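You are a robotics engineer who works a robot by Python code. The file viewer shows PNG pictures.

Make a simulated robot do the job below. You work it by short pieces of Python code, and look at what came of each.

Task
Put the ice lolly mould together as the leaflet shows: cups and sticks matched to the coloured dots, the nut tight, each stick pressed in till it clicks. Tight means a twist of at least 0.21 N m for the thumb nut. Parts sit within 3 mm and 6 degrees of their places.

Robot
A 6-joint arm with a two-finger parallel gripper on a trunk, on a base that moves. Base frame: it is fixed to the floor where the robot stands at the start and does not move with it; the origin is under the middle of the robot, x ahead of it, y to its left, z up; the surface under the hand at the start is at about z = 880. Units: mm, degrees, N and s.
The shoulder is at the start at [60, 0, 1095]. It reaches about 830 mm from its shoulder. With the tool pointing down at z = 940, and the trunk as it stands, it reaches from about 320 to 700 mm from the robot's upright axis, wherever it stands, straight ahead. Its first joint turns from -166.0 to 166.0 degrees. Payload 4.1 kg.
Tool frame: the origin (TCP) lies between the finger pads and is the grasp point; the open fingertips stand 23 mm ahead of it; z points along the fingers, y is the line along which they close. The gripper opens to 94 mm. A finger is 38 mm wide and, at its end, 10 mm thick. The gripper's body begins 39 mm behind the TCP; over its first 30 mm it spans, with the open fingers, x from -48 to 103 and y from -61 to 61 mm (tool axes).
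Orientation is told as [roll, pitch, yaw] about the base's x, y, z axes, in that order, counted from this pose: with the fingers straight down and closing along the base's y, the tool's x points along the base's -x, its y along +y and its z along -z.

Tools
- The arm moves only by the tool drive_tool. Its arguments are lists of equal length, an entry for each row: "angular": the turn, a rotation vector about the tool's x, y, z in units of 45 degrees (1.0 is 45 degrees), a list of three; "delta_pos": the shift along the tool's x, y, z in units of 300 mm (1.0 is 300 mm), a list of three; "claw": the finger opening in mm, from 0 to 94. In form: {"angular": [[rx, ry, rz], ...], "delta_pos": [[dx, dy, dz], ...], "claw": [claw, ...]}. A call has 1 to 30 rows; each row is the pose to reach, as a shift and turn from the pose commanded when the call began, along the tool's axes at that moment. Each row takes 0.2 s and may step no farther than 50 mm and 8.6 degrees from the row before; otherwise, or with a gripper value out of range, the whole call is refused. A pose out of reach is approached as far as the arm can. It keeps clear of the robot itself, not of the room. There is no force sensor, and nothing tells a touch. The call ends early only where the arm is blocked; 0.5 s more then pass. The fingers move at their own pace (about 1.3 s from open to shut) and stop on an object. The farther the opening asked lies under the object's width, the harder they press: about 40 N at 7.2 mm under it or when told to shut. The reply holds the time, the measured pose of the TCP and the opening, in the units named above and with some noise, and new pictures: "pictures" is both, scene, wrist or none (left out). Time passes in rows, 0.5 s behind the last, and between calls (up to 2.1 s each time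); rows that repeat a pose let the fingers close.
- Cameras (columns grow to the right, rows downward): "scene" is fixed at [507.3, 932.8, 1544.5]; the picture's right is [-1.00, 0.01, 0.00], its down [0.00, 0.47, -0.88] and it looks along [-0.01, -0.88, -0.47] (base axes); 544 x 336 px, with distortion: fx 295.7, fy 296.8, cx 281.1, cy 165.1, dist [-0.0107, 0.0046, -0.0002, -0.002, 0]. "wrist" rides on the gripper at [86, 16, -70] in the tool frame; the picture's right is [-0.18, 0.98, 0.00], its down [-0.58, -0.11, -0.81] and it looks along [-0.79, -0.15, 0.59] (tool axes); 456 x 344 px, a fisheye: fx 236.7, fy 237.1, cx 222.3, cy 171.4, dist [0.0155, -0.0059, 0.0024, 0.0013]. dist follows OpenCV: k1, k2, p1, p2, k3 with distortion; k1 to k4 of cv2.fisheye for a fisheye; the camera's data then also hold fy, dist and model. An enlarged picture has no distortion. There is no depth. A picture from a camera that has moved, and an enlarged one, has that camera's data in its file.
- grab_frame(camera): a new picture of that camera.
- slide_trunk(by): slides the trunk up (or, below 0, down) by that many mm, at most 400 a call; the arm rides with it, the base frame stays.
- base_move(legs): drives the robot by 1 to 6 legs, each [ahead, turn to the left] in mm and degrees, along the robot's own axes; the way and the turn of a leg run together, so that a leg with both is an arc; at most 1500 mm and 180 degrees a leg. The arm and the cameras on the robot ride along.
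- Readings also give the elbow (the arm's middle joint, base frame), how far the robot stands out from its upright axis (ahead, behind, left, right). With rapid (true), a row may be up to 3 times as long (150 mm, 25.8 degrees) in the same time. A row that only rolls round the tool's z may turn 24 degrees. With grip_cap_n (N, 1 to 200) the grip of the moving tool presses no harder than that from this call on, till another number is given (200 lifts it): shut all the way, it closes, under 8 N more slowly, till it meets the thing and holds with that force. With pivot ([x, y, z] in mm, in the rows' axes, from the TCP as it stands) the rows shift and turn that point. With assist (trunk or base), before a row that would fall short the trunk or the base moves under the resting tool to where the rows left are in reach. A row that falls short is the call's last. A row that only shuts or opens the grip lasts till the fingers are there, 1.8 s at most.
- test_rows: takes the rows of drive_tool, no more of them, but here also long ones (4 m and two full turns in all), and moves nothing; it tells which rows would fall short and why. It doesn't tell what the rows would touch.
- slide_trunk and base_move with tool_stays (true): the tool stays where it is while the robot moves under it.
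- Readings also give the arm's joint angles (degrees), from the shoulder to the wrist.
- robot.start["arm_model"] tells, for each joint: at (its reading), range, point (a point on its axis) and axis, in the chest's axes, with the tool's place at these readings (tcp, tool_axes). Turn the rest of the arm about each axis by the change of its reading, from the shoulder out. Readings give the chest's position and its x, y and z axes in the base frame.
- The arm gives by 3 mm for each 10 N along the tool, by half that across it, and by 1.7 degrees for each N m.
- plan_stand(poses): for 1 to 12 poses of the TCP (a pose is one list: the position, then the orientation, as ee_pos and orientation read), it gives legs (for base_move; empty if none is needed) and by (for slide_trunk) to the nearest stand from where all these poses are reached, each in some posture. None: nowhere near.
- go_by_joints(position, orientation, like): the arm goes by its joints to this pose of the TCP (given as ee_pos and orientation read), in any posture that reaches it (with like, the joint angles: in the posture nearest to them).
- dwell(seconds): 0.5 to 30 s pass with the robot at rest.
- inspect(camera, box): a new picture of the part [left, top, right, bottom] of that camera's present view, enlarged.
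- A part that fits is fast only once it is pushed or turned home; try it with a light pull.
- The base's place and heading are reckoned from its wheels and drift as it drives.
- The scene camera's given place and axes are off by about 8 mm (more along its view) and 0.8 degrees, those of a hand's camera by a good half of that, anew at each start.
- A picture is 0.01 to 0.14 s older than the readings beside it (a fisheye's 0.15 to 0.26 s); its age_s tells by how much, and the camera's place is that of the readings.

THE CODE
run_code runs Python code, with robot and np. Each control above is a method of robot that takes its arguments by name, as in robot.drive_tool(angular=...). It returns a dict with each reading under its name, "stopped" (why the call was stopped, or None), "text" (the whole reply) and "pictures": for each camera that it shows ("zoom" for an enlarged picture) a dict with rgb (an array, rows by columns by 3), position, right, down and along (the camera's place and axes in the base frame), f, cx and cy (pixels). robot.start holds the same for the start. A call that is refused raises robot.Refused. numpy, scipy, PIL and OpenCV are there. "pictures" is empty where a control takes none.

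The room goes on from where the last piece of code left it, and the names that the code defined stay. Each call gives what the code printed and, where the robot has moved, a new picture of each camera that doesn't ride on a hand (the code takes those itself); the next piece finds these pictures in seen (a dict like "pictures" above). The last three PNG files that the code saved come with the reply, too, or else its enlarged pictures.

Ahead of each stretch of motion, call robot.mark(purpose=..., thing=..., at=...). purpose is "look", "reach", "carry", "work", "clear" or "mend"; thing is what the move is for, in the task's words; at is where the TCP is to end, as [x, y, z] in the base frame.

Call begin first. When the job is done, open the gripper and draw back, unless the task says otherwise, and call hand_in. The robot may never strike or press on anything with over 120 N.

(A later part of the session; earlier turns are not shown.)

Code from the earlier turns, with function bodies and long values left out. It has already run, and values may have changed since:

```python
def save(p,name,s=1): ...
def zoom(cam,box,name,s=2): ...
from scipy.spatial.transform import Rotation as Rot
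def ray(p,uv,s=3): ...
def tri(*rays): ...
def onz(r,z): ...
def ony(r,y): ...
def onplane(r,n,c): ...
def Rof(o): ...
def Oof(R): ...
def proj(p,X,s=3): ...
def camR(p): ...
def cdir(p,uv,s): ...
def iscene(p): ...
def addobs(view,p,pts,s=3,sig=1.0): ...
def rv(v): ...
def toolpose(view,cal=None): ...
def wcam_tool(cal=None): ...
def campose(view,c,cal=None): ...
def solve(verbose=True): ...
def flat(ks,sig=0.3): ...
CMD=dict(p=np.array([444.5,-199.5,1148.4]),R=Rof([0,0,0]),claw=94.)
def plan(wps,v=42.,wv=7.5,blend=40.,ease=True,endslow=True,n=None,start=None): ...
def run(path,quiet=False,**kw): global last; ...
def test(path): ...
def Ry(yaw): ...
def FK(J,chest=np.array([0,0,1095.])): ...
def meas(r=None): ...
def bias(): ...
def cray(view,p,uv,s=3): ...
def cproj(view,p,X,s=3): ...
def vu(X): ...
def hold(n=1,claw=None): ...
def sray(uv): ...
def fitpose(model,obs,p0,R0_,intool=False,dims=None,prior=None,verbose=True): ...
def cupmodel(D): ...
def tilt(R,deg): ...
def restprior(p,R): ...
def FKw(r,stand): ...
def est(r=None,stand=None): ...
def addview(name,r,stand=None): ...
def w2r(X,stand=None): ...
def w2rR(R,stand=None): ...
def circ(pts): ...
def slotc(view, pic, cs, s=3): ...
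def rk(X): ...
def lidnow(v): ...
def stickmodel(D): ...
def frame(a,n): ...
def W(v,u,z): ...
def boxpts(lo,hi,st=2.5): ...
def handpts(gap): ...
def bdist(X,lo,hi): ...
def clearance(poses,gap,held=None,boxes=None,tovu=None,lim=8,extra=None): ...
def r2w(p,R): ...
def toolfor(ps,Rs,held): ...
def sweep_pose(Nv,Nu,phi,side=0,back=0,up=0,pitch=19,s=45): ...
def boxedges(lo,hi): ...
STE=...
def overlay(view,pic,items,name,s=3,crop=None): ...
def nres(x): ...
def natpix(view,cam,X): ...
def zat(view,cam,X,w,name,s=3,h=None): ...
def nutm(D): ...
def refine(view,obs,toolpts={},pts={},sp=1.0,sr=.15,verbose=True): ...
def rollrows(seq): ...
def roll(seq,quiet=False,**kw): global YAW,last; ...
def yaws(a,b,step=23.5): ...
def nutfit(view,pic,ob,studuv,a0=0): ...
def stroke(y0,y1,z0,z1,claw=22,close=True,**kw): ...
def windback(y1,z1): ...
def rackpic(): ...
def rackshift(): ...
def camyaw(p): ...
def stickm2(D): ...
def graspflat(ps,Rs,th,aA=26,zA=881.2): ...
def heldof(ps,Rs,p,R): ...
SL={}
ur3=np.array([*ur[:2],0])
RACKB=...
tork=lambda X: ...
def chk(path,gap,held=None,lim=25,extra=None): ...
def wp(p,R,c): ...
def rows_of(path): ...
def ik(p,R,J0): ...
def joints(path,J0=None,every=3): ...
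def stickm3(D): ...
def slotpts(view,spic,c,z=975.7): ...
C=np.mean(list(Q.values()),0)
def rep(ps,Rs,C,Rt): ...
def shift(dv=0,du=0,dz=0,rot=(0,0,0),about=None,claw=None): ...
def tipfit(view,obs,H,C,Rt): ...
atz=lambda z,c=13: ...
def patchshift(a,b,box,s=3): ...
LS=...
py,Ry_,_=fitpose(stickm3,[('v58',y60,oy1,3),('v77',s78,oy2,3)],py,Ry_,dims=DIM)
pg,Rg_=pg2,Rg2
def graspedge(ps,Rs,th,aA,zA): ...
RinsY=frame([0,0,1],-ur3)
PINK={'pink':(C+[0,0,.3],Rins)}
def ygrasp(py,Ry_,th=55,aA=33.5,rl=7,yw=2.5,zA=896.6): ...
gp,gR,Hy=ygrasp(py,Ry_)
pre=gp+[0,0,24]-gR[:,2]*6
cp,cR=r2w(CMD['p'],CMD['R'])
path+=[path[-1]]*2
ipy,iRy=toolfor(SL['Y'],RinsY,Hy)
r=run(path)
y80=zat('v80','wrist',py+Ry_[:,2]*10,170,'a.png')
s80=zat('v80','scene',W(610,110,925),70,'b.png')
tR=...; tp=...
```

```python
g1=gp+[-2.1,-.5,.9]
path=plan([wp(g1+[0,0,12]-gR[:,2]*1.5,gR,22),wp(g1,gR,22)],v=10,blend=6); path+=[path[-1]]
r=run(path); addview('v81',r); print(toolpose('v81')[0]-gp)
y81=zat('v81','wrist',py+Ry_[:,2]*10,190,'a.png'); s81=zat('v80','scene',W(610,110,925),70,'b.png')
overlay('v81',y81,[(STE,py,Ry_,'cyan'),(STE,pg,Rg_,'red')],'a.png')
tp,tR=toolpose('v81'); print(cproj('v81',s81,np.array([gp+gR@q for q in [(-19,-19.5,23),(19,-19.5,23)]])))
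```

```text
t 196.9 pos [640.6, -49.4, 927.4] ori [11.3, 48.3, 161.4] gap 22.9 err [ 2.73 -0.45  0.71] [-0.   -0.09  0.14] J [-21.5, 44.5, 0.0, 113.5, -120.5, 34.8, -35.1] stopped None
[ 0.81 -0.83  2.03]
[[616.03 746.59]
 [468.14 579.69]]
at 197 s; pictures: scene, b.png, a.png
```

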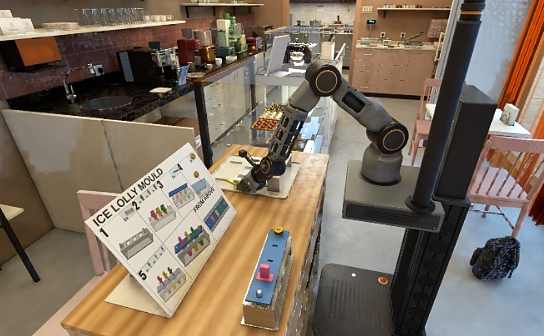

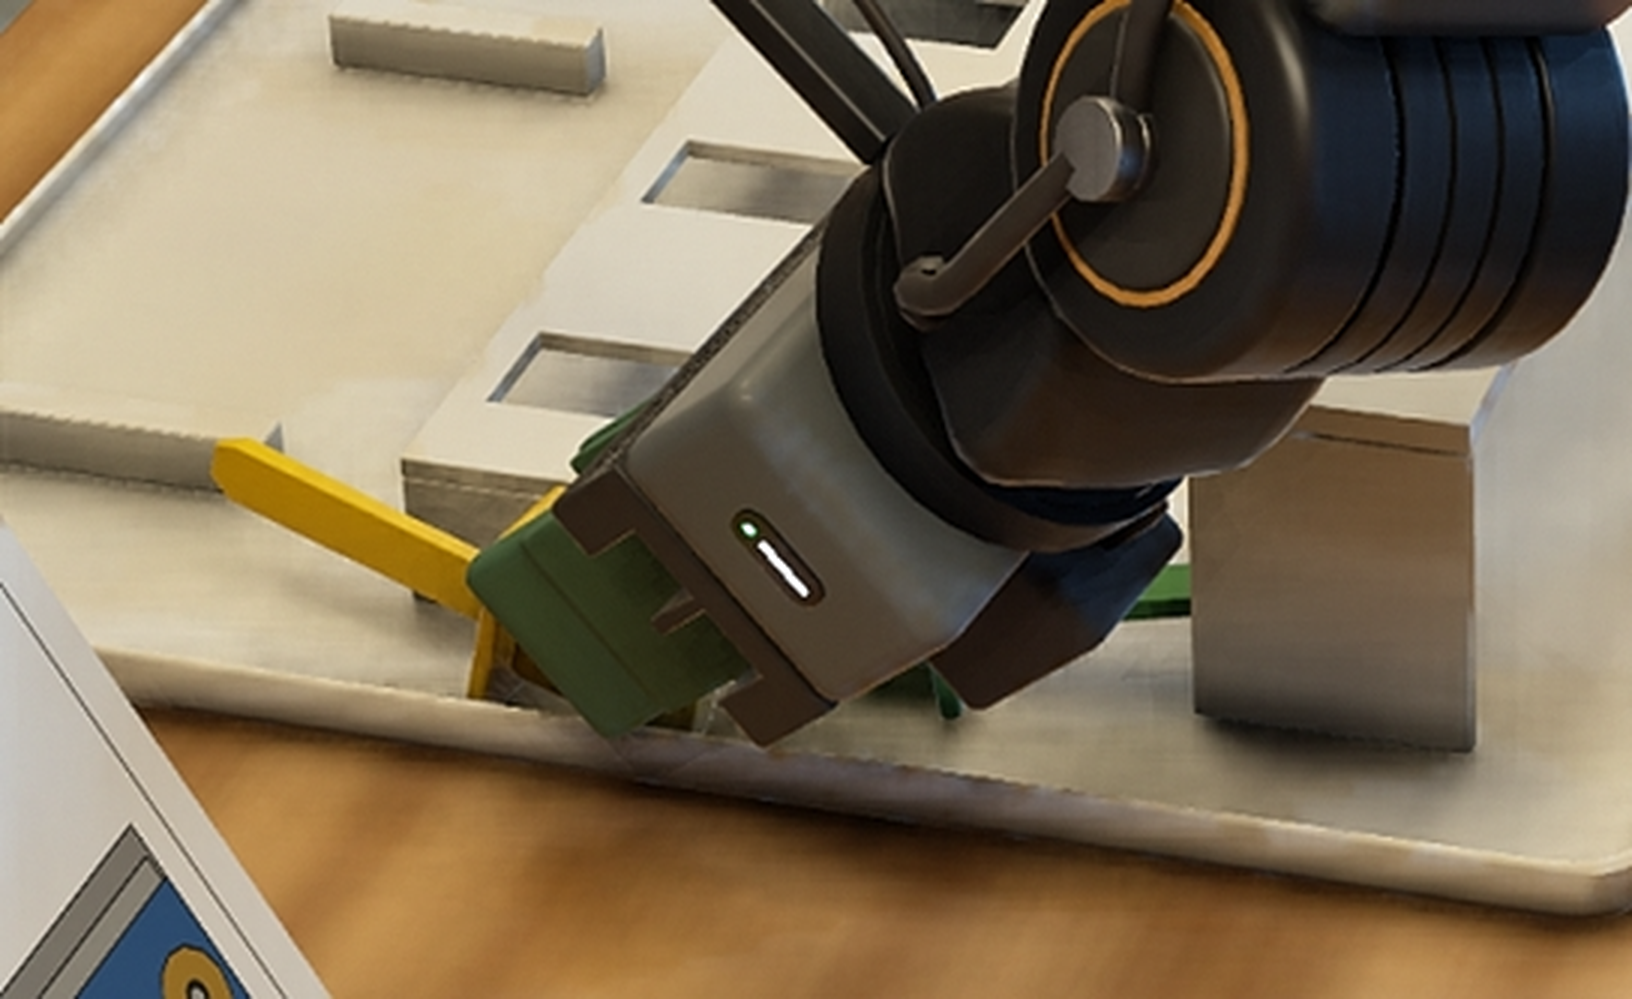

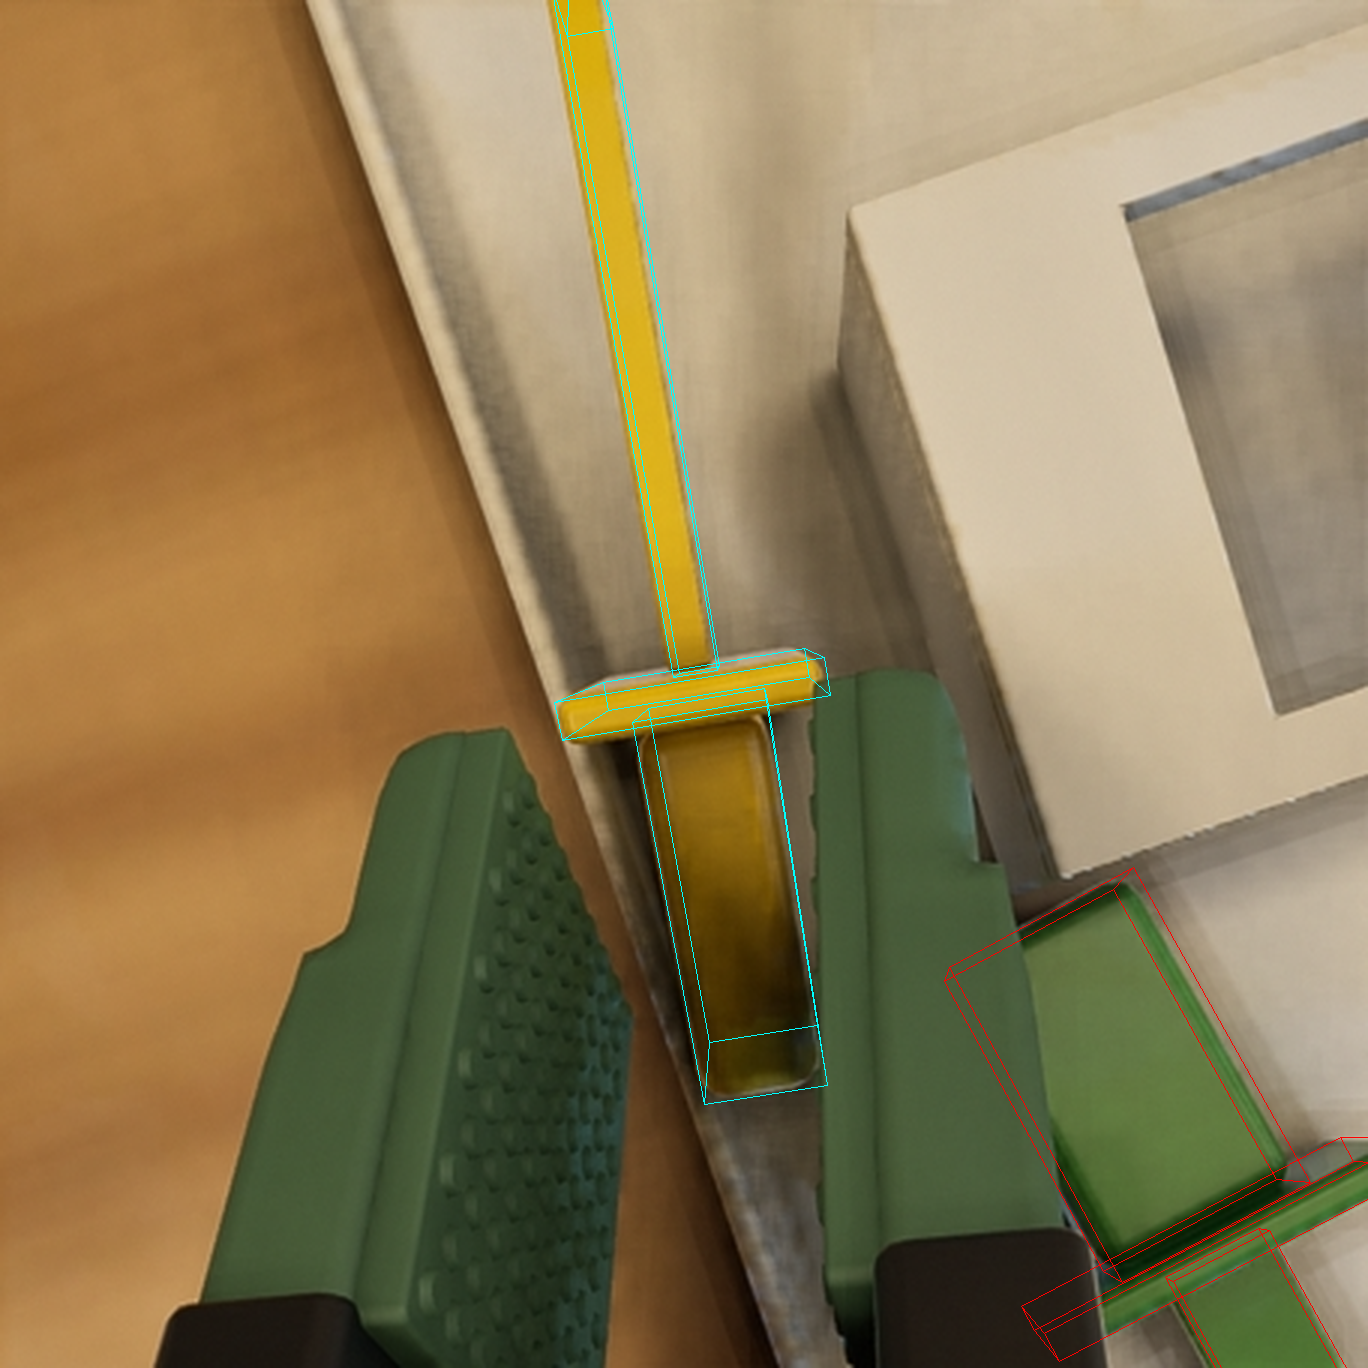

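```python
g2=g1+[-.6,.6,-1.6]
r=run([wp(g2,gR,22),wp(g2,gR,4),wp(g2,gR,4)]); addview('v82',r); print(toolpose('v82')[0]-gp)
y82=zat('v82','wrist',py+Ry_[:,2]*-8,230,'a.png'); s82=zat('v80','scene',W(610,110,925),70,'b.png')
tp,tR=toolpose('v82'); overlay('v82',y82,[(STE,tp+tR@Hy[0],tR@Hy[1],'cyan')],'a.png'); overlay('v82',s82,[(STE,tp+tR@Hy[0],tR@Hy[1],'cyan')],'b.png',crop=(100,350,1000,850))
```

```text
t 198.0 pos [640.0, -46.6, 926.8] ori [11.3, 48.4, 161.4] gap 10.7 err [2.73 1.75 1.71] [-0.03 -0.18  0.14] J [-21.7, 44.6, 0.0, 113.8, -120.8, 35.1, -34.6] stopped None
[-0.52  0.99  0.93]
at 198 s; pictures: scene, a.png, b.png
```

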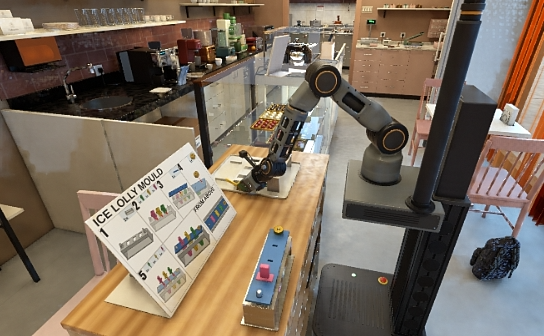

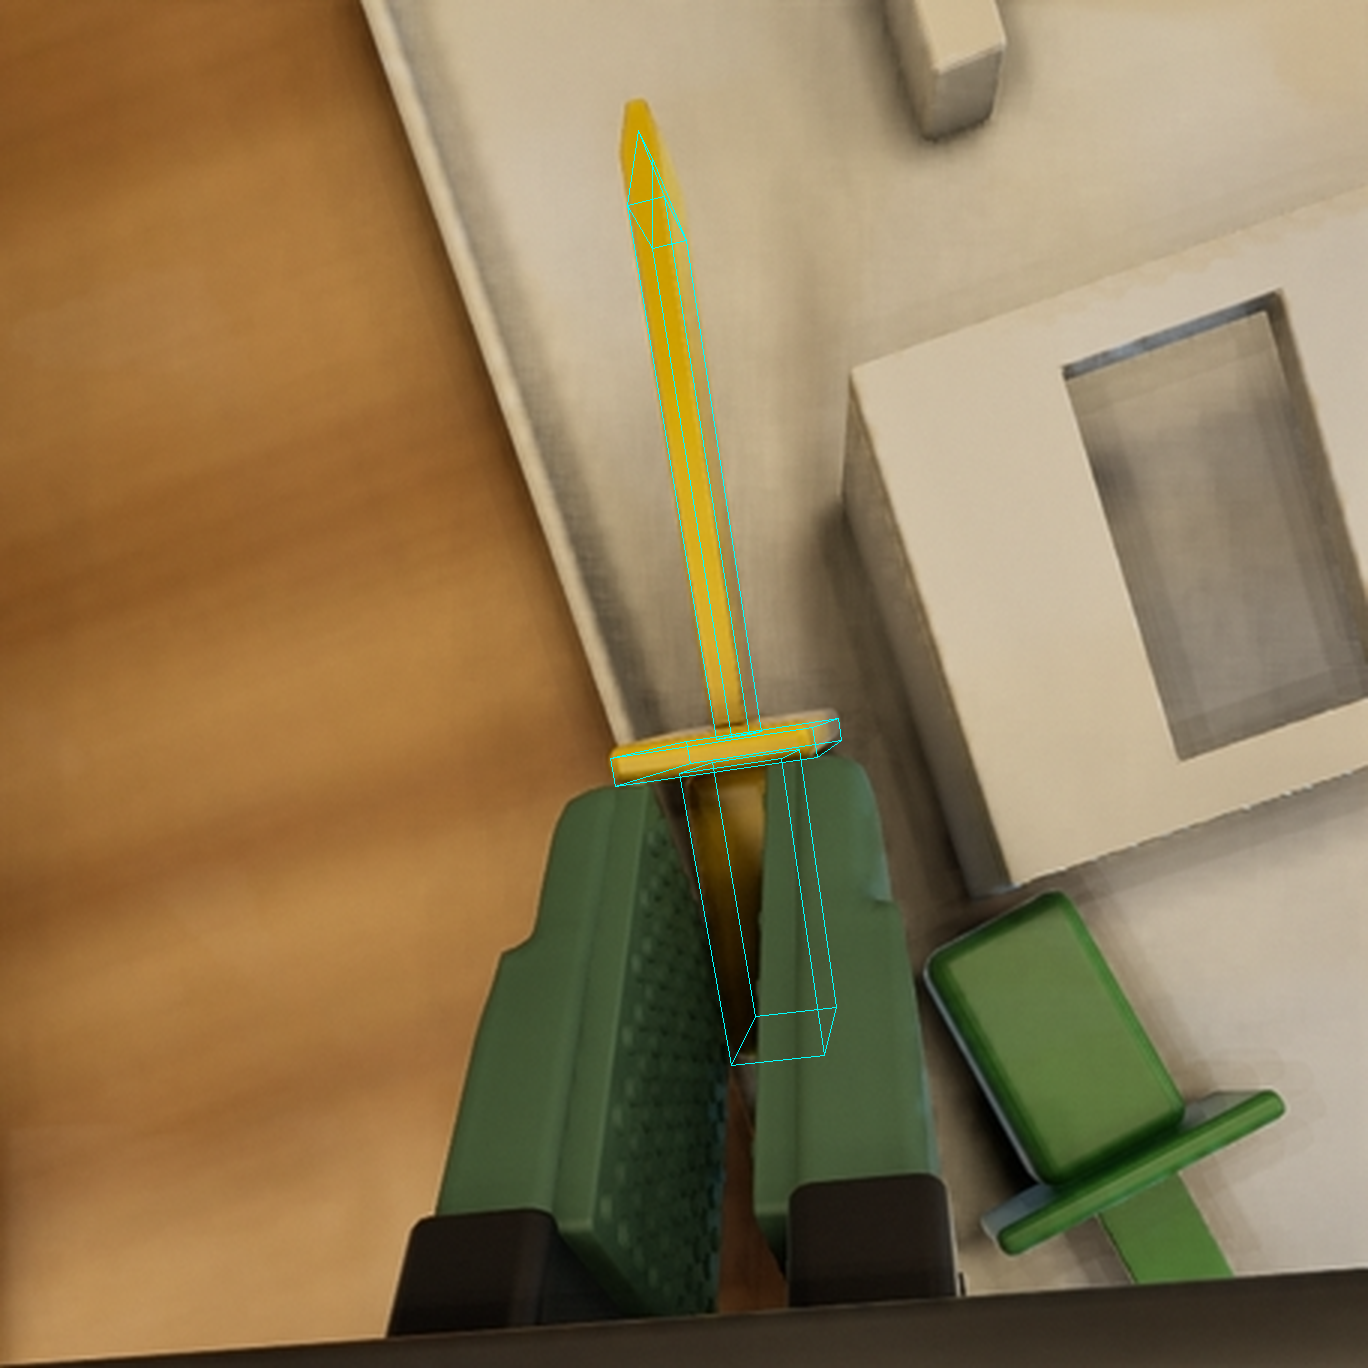

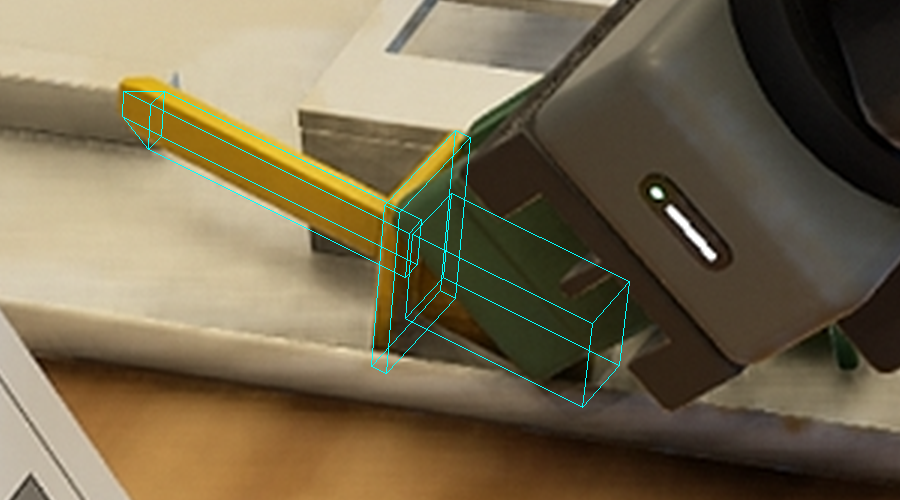

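```python
tp,tR=toolpose('v82'); Hy=(Hy[0]+tR.T@np.array([.3,-.3,1.0]),Hy[1])
hv,hR=toolfor(SL['Y']+[0,0,60+9],RinsY,Hy); ipy,iRy=toolfor(SL['Y'],RinsY,Hy)
Rz_=lambda d:rv([0,0,np.radians(d)])
print(np.degrees(Rot.from_matrix(tR.T@hR).as_rotvec()))
hv1=hv+[-2,0,-.5]
path=plan([wp(tp+[-3,3,55],gR,4),wp([600,90,1060],gR@Rz_(58),4),wp([530,290,1115],hR@Rz_(-58),4),wp(hv1+[0,0,22],hR,4),wp(hv1,hR,4)],v=42,wv=8.2); path+=[path[-1]]*2
print(len(path)); chk(path,11,Hy,extra=PINK); print(test(path)); J=joints(path,every=2)
```

```text
[ 10.84 -25.7  174.15]
28
 rack {('blade', 'lid'): (8.2, 25)}
 tray {('finger', 'lowtop'): (17.8, 0), ('finger', 'lowleg+'): (19.2, 0), ('finger', 'rim+u'): (21.2, 0), ('body', 'talltop'): (18.2, 0), ('body', 'tallleg+'): (20.7, 0), ('blade', 'lowtop'): (20.4, 0), ('blade', 'lowleg+'): (22.3, 0), ('flange', 'lowtop'): (10.2, 0), ('flange', 'lowleg+'): (9.7, 0), ('flange', 'floor'): (19.2, 0), ('flange', 'rim+u'): (11.1, 0), ('flange', 'table'): (22.6, 0), ('handle', 'lowtop'): (16.7, 0), ('handle', 'lowleg+'): (17.2, 0), ('handle', 'floor'): (20.5, 0), ('handle', 'rim+u'): (11.3, 0), ('handle', 'table'): (23.9, 0)}
every row is in reach
[[ -23.   36.  116. -112.   33.  -44.    0.    6.]
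 [ -28.   32.  118. -102.   34.  -35.    0.    5.]
 [ -33.   29.  118.  -92.   37.  -25.    0.    5.]
 [ -39.   26.  117.  -84.   40.  -15.    0.    5.]
 [ -44.   24.  116.  -77.   43.   -2.    0.    7.]
 [ -51.   22.  115.  -75.   43.   14.    0.    8.]
 [ -57.   22.  114.  -74.   44.   32.    0.    9.]
 [ -64.   22.  111.  -75.   47.   50.    0.    9.]
 [ -69.   25.  107.  -75.   51.   67.    0.    8.]
 [ -72.   28.  103.  -72.   53.   82.    0.    8.]
 [ -75.   32.   97.  -70.   56.   97.    0.    7.]
 [ -77.   36.   91.  -68.   58.  112.    0.    7.]
 [ -78.   39.   90.  -69.   58.  119.    0.    2.]
 [ -78.   39.   90.  -69.   58.  119.    0.    0.]]
max step 9.4 max err 0.0
at 198 s; pictures: scene
```

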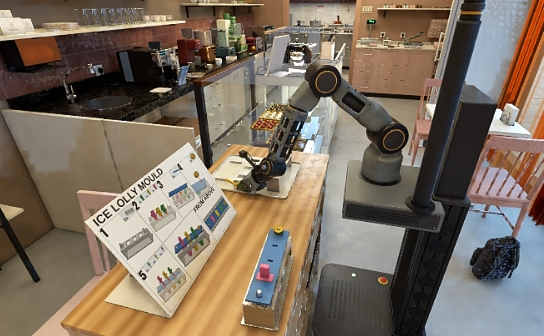

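```python
cp,cR=r2w(CMD['p'],CMD['R'])
path=plan([wp(cp+[0,0,58],gR,4),wp([600,90,1060],gR@Rz_(58),4),wp([530,290,1115],hR@Rz_(-58),4),wp(hv1+[0,0,22],hR,4),wp(hv1,hR,4)],v=42,wv=8.2); path+=[path[-1]]*2
robot.mark(purpose='carry',thing='yellow stick',at=w2r(ipy).tolist())
r=run(path); addview('v83',r); print(toolpose('v83')[0]-hv)
y83=zat('v83','wrist',SL['Y']+[0,0,35],170,'a.png'); s83=zat('v83','scene',SL['Y']+[0,0,40],70,'b.png',h=56)
y84=zat('v83','wrist',SL['Y']+[0,0,5],60,'c.png')
```

```text
t 203.7 pos [498.5, 402.6, 1076.7] ori [0.1, -55.2, -11.6] gap 10.7 err [1.49 1.13 0.75] [ 0.02 -0.21  0.06] J [-77.9, 39.4, 0.0, 89.8, -68.8, 58.3, 118.4] stopped None
[-0.28  1.03  0.8 ]
at 204 s; pictures: scene, a.png, b.png, c.png
```

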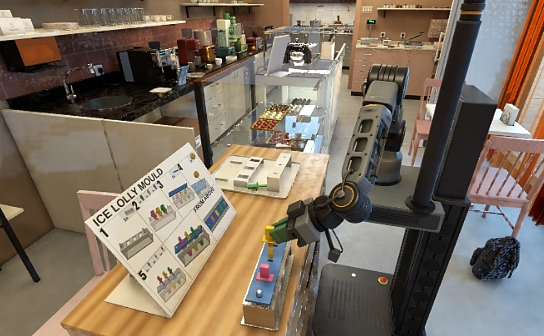

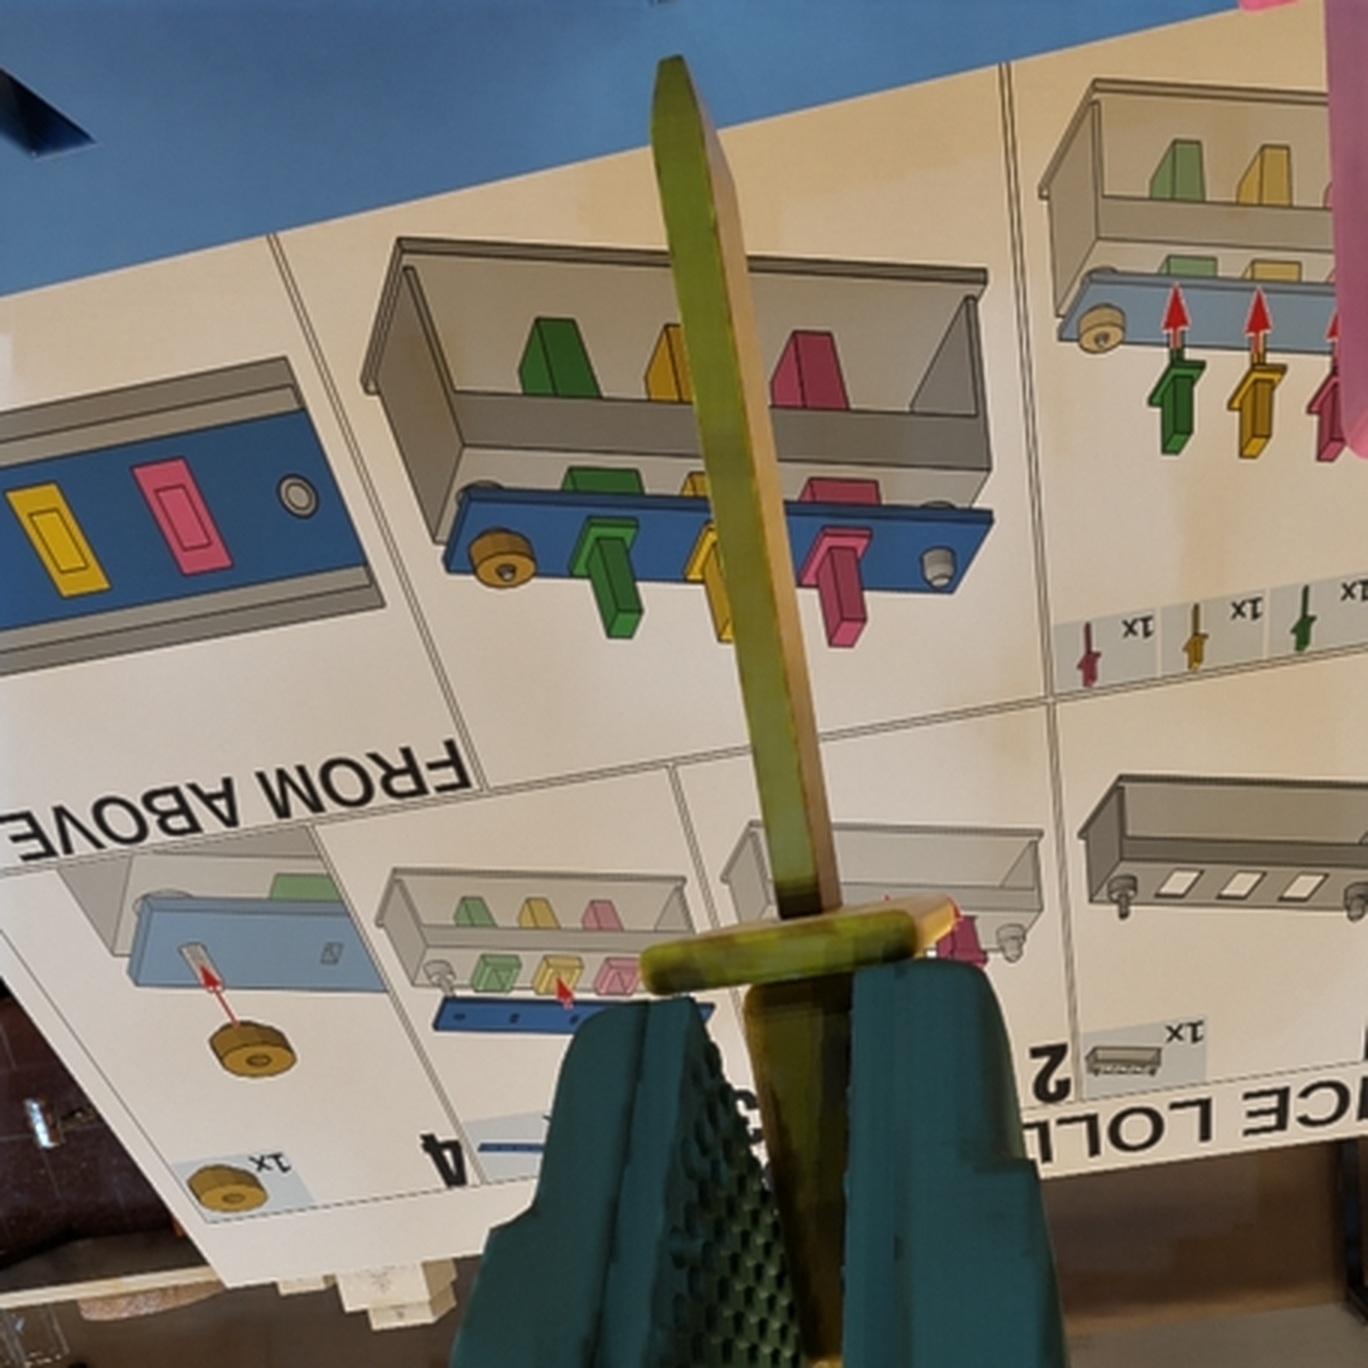

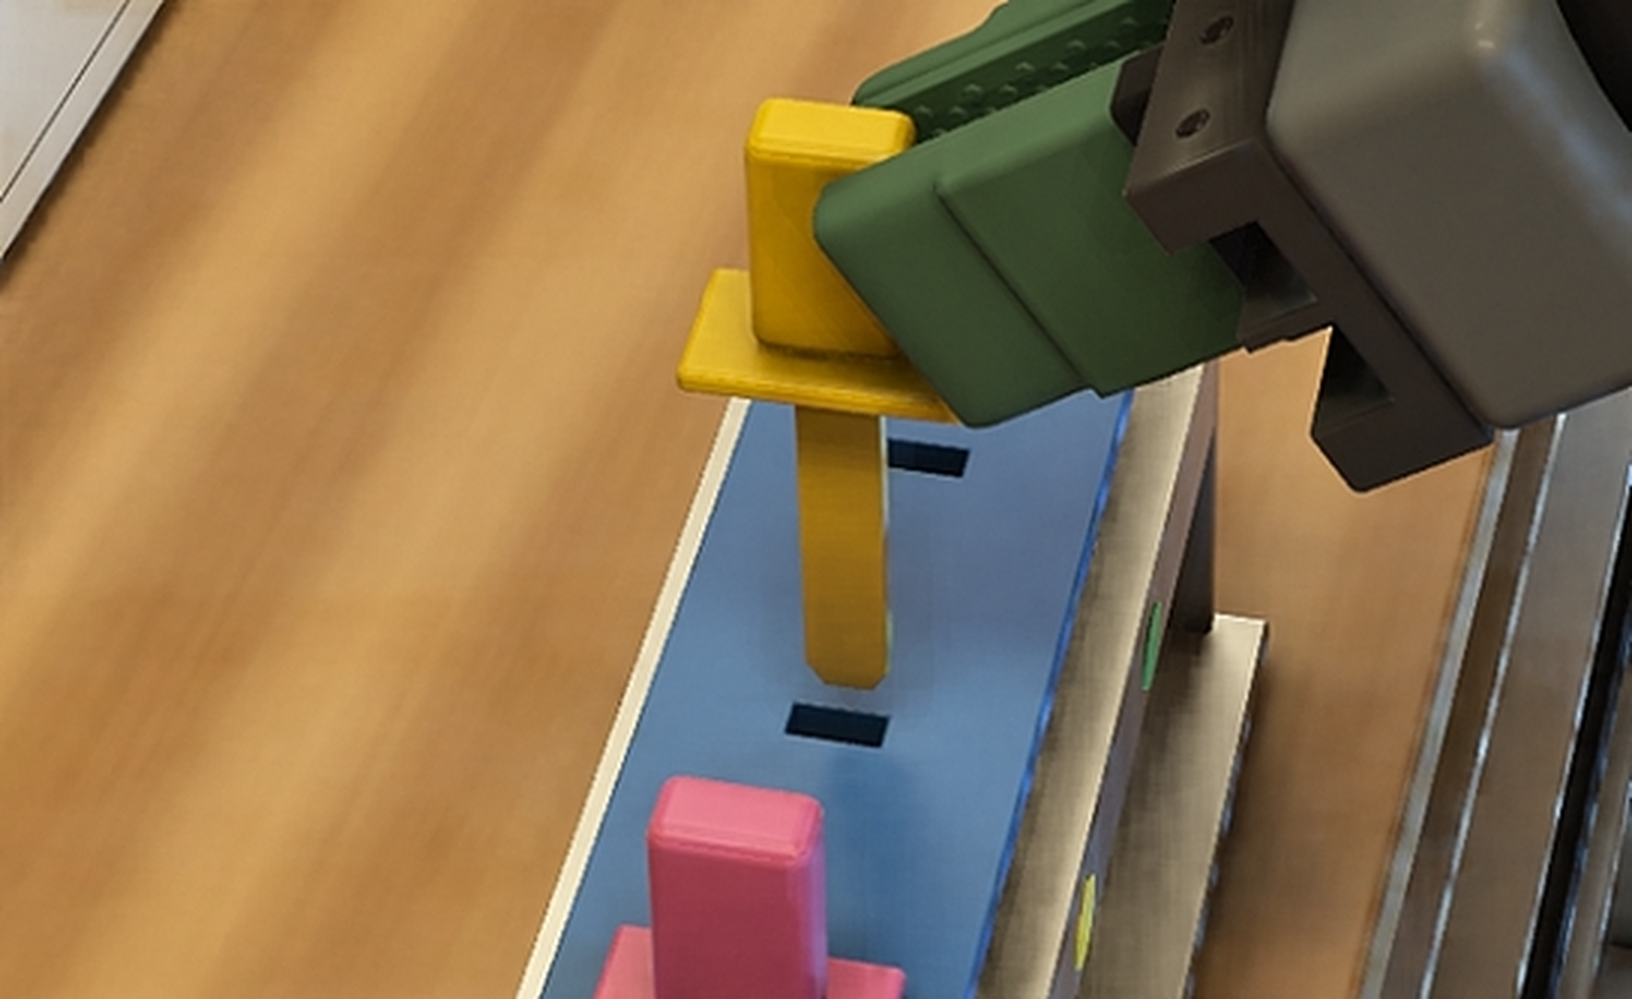

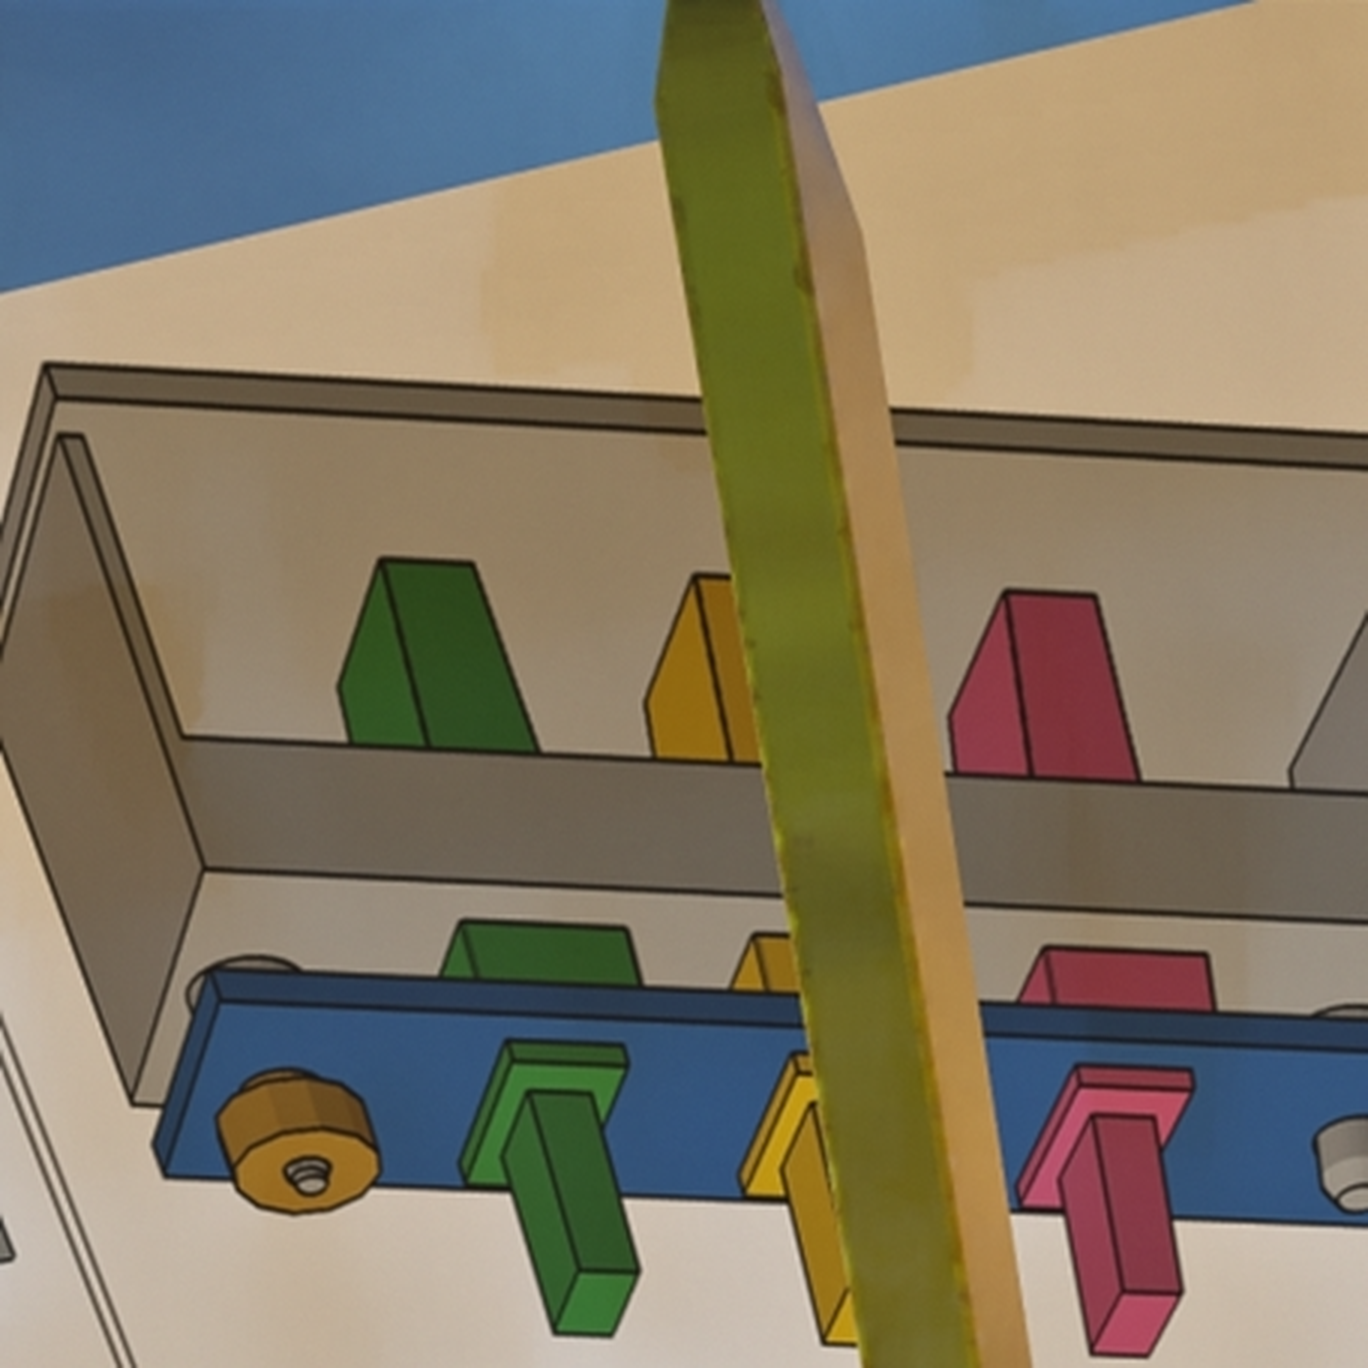

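```python
y85=zoom('wrist',[180,0,260,45],'a.png',3); y86=zoom('wrist',[110,0,190,60],'b.png',3); s85=zat('v83','scene',SL['Y']+[0,0,5],36,'c.png')
```

```text
at 204 s; pictures: a.png, b.png, c.png
```

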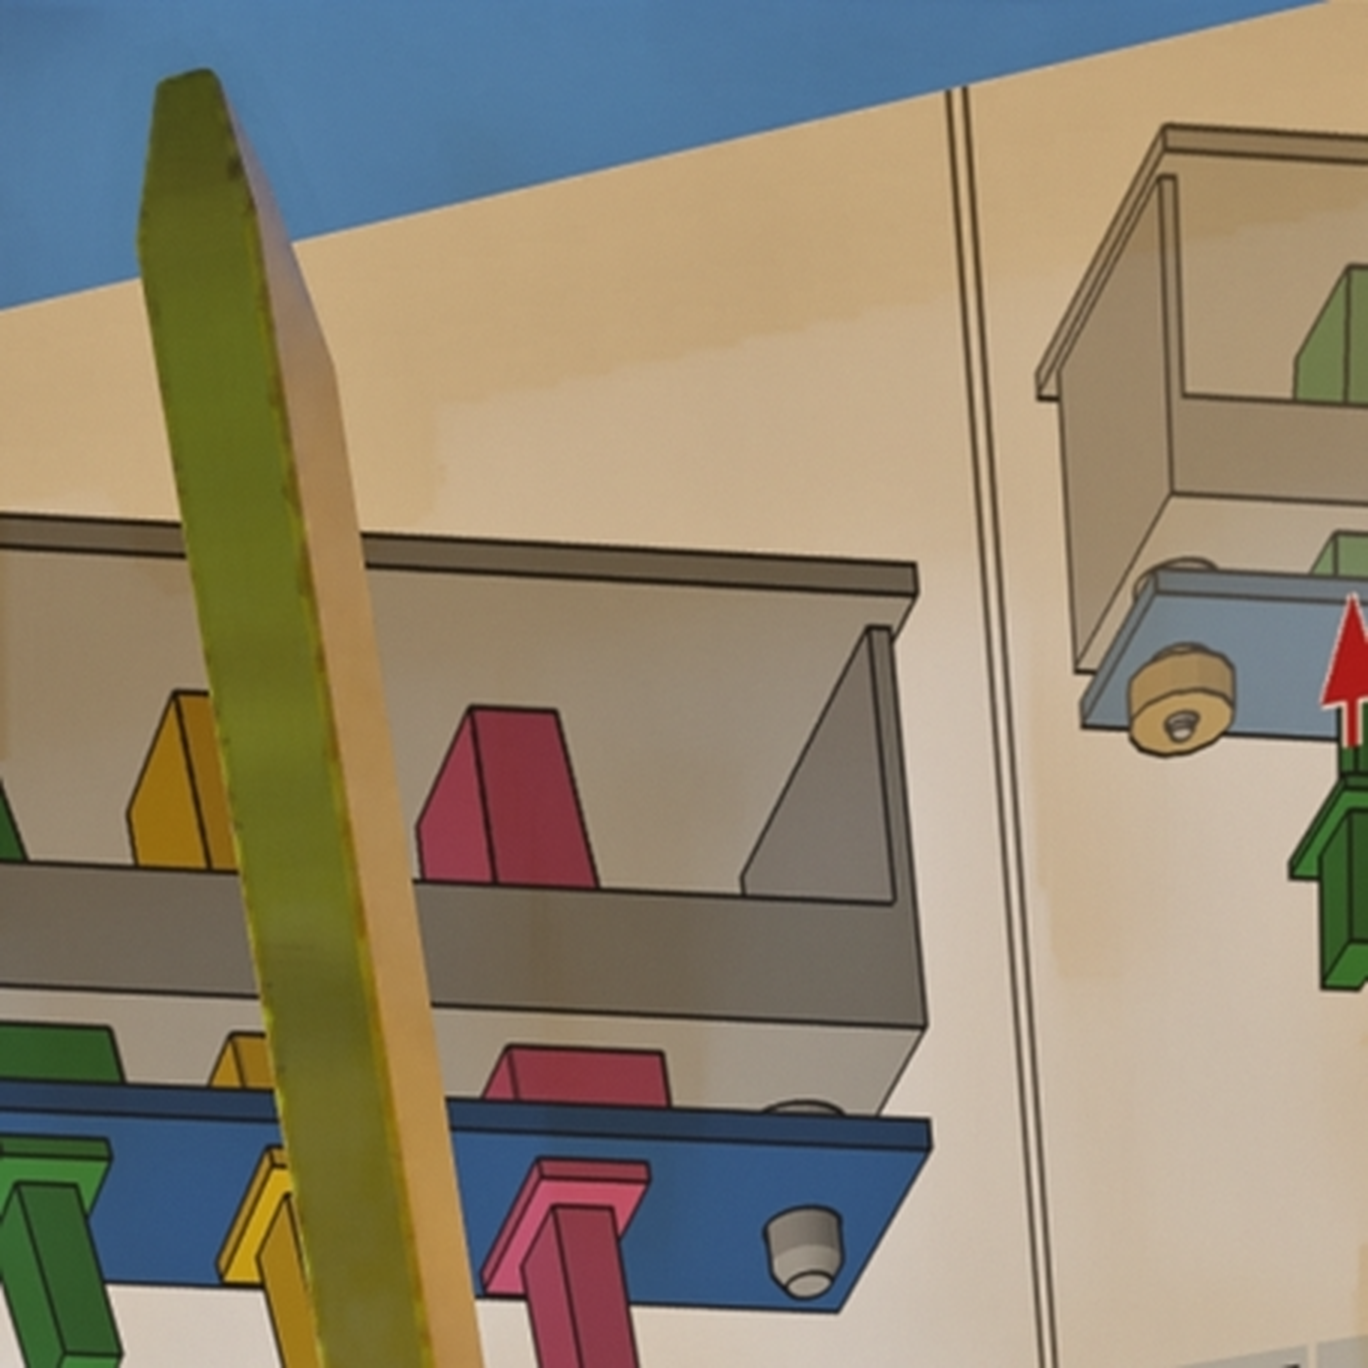

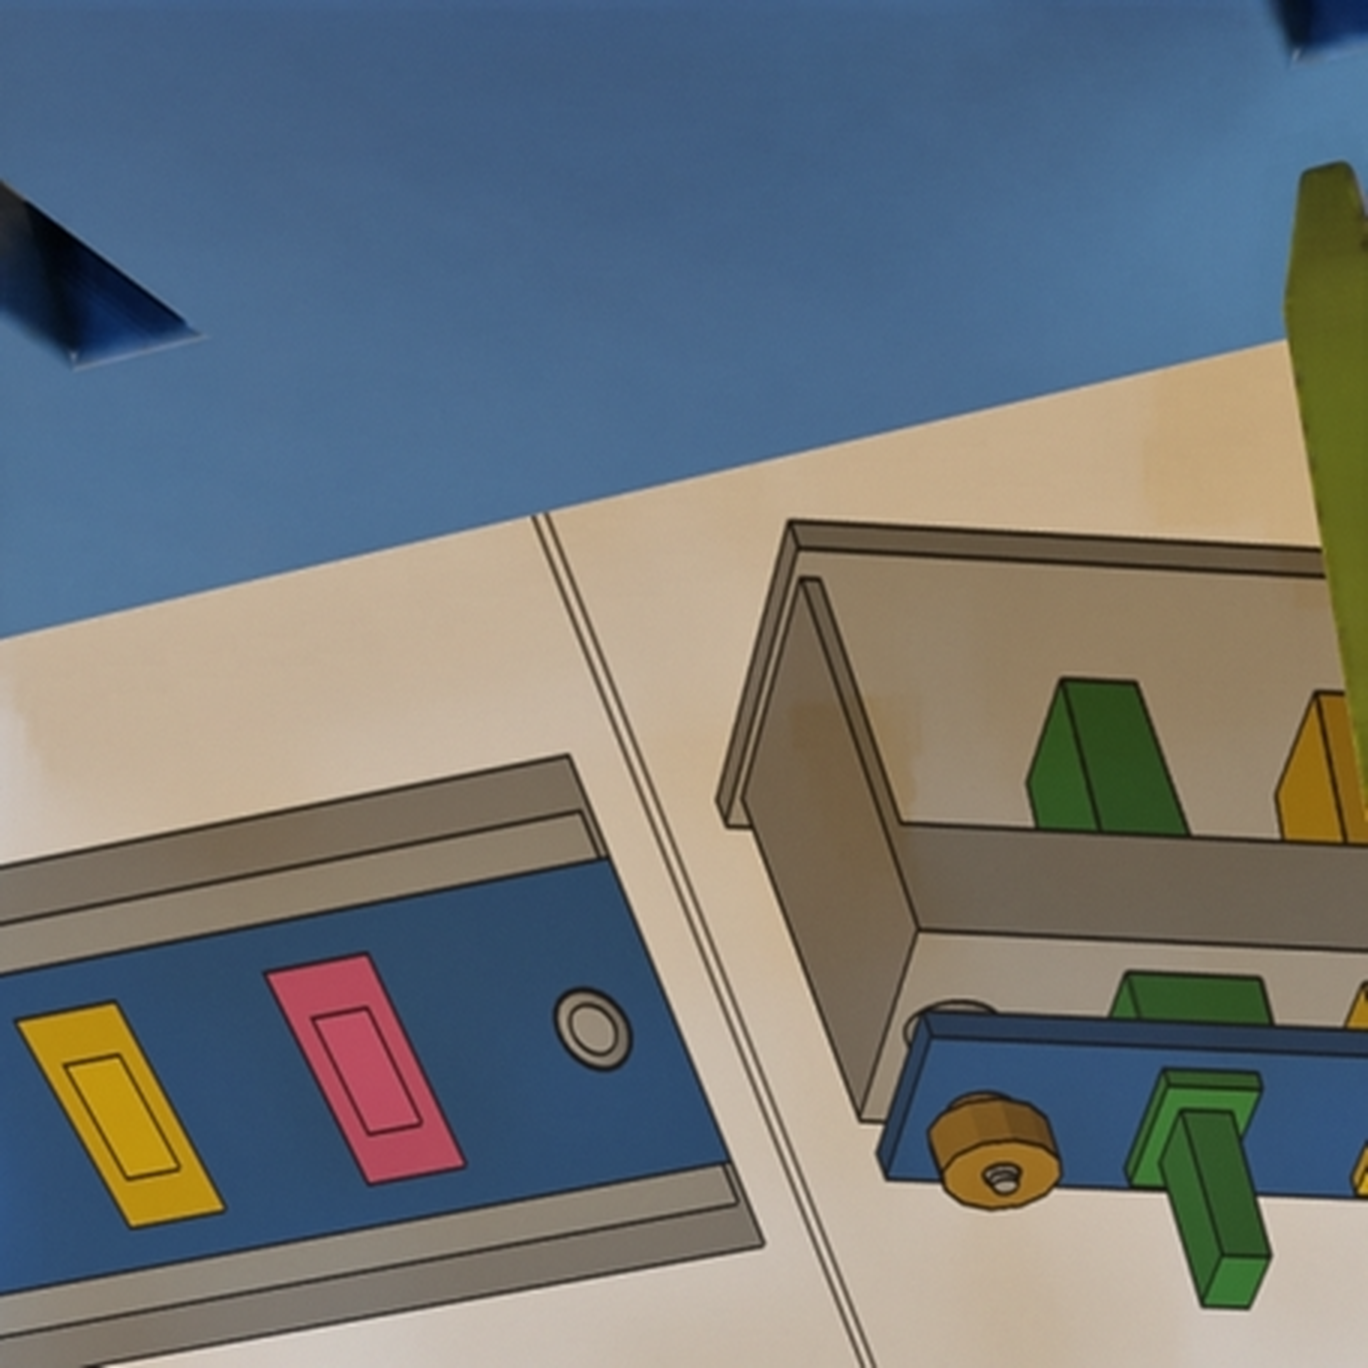

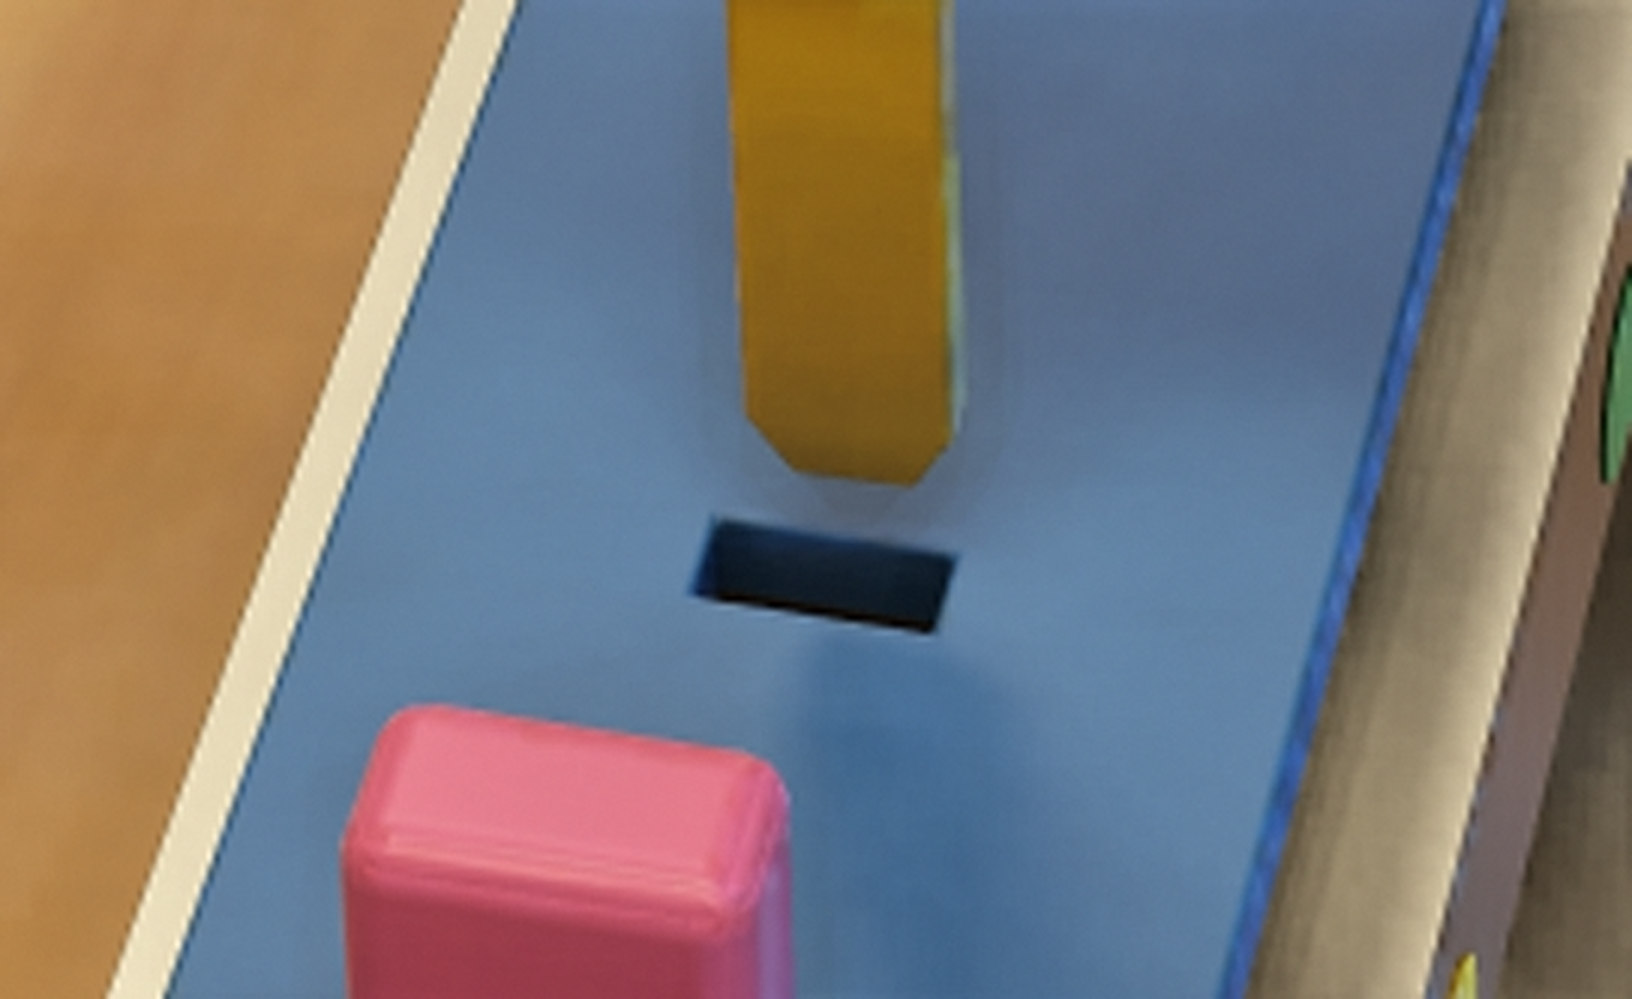

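```python
def stickm3(D):
    M=stickm2({}); bw=D.get('bw',5.85); tw=D.get('tw',3.4); bn=D.get('bn',1.9); tl=D.get('tl',5.); tn=D.get('tn',.9)
    for sw,a in((1,'+'),(-1,'-')):
        for sn,b in((1,'+'),(-1,'-')):
            M['T'+a+b]=(sw*tw,sn*tn,-60); M['S'+a+b]=(sw*bw,sn*bn,-60+tl)
    return M
QY=slotpts('v83',s85,{'+-':(714,514),'--':(962,551),'-+':(936,636),'++':(687,596)}); CY=np.mean(list(QY.values()),0); print(CY,CY-SL['Y'])
dd=CY-C; QG={k:v+dd for k,v in QY.items()}; CG=CY+dd
PT={**{'Y'+k:v for k,v in QY.items()},**{'G'+k:v for k,v in QG.items()}}
tp,tR=refine('v83',[(y86,{'G++':(208,337),'G+-':(73,369),'Y+-':(1293,62)},3)],pts=PT,sp=1.3,sr=.12)
obs=[('v83',y85,{'T++':(158,82),'T+-':(212,70),'S++':(137,237),'S+-':(258,212),'S--':(334,372)},3),('v83',s85,{'T--':(797,471),'T+-':(912,487),'S--':(747,417),'S+-':(953,440)},3),
 ('v83',s83,{'f--':(685,378),'fh-+':(720,273),'h--':(754,150),'h-+':(771,107),'h++':(905,121)},3),('v83',y83,{'f++':(651,971),'f+-':(908,931)},3)]
ps,Rs,D=fitpose(stickm3,obs,tp+tR@Hy[0],tR@Hy[1],dims={'tn':(.9,.3),'tl':(5,1),'bn':(1.9,.2)}); rep(ps,Rs,CY,RinsY); rep(tp+tR@Hy[0],tR@Hy[1],CY,RinsY)
Hy=heldof(ps,Rs,tp,tR); print('B',Hy[1].T@(np.array([19,0,23])-Hy[0]),'A',Hy[1].T@(np.array([-19,0,23])-Hy[0]))
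```

```text
[531.21 394.57 975.7 ] [0.04 0.04 0.  ]
view off [-0.55 -1.22 -0.17] [-0.01  0.01 -0.01] res [0.1, 0.1, 0.1]
fit p [ 529.87  394.12 1044.89] +- [0.16 0.23 0.2 ] [0.24 0.19 0.69] res [0.1, 0.4, 0.2, 0.2, 0.3, 0.3, 0.4, 0.4, 0.2, 0.2, 0.3, 0.3, 0.2, 0.5, 0.3, 0.3] {'tn': 1.02, 'tl': 4.71, 'bn': 1.95}
tip [-2.25 -0.04  9.2 ] flange [-1.22 -0.72 69.19] rot about v,u,z [0.65 0.98 0.08]
tip [-0.49 -0.39  9.74] flange [-0.71 -0.4  69.73] rot about v,u,z [ 0.02 -0.2  -0.03]
B [21.66 -0.13  3.09] A [ 0.51 -0.44 34.66]
at 204 s; pictures: none, as the robot has not moved
```

```python
tip=ps+Rs@[0,0,-60]; ro=(-.5,-.8,0)
path=[shift(1.4,0,-2.5,rot=(-.3,-.5,0),about=tip)]+[shift(1.9,0,z,rot=ro,about=tip) for z in (-6,-9.5,-12.5,-15,-15)]
r=run(path); addview('v87',r)
y87=zoom('wrist',[130,0,290,160],'a.png',3); s87=zat('v83','scene',SL['Y']+[0,0,5],36,'b.png')
```

```text
t 205.0 pos [499.5, 403.1, 1061.6] ori [-0.4, -55.8, -11.2] gap 10.7 err [1.71 0.98 1.07] [ 0.27 -0.06  0.05] J [-78.0, 41.1, 0.0, 90.1, -70.5, 58.0, 120.7] stopped None
at 205 s; pictures: scene, a.png, b.png
```

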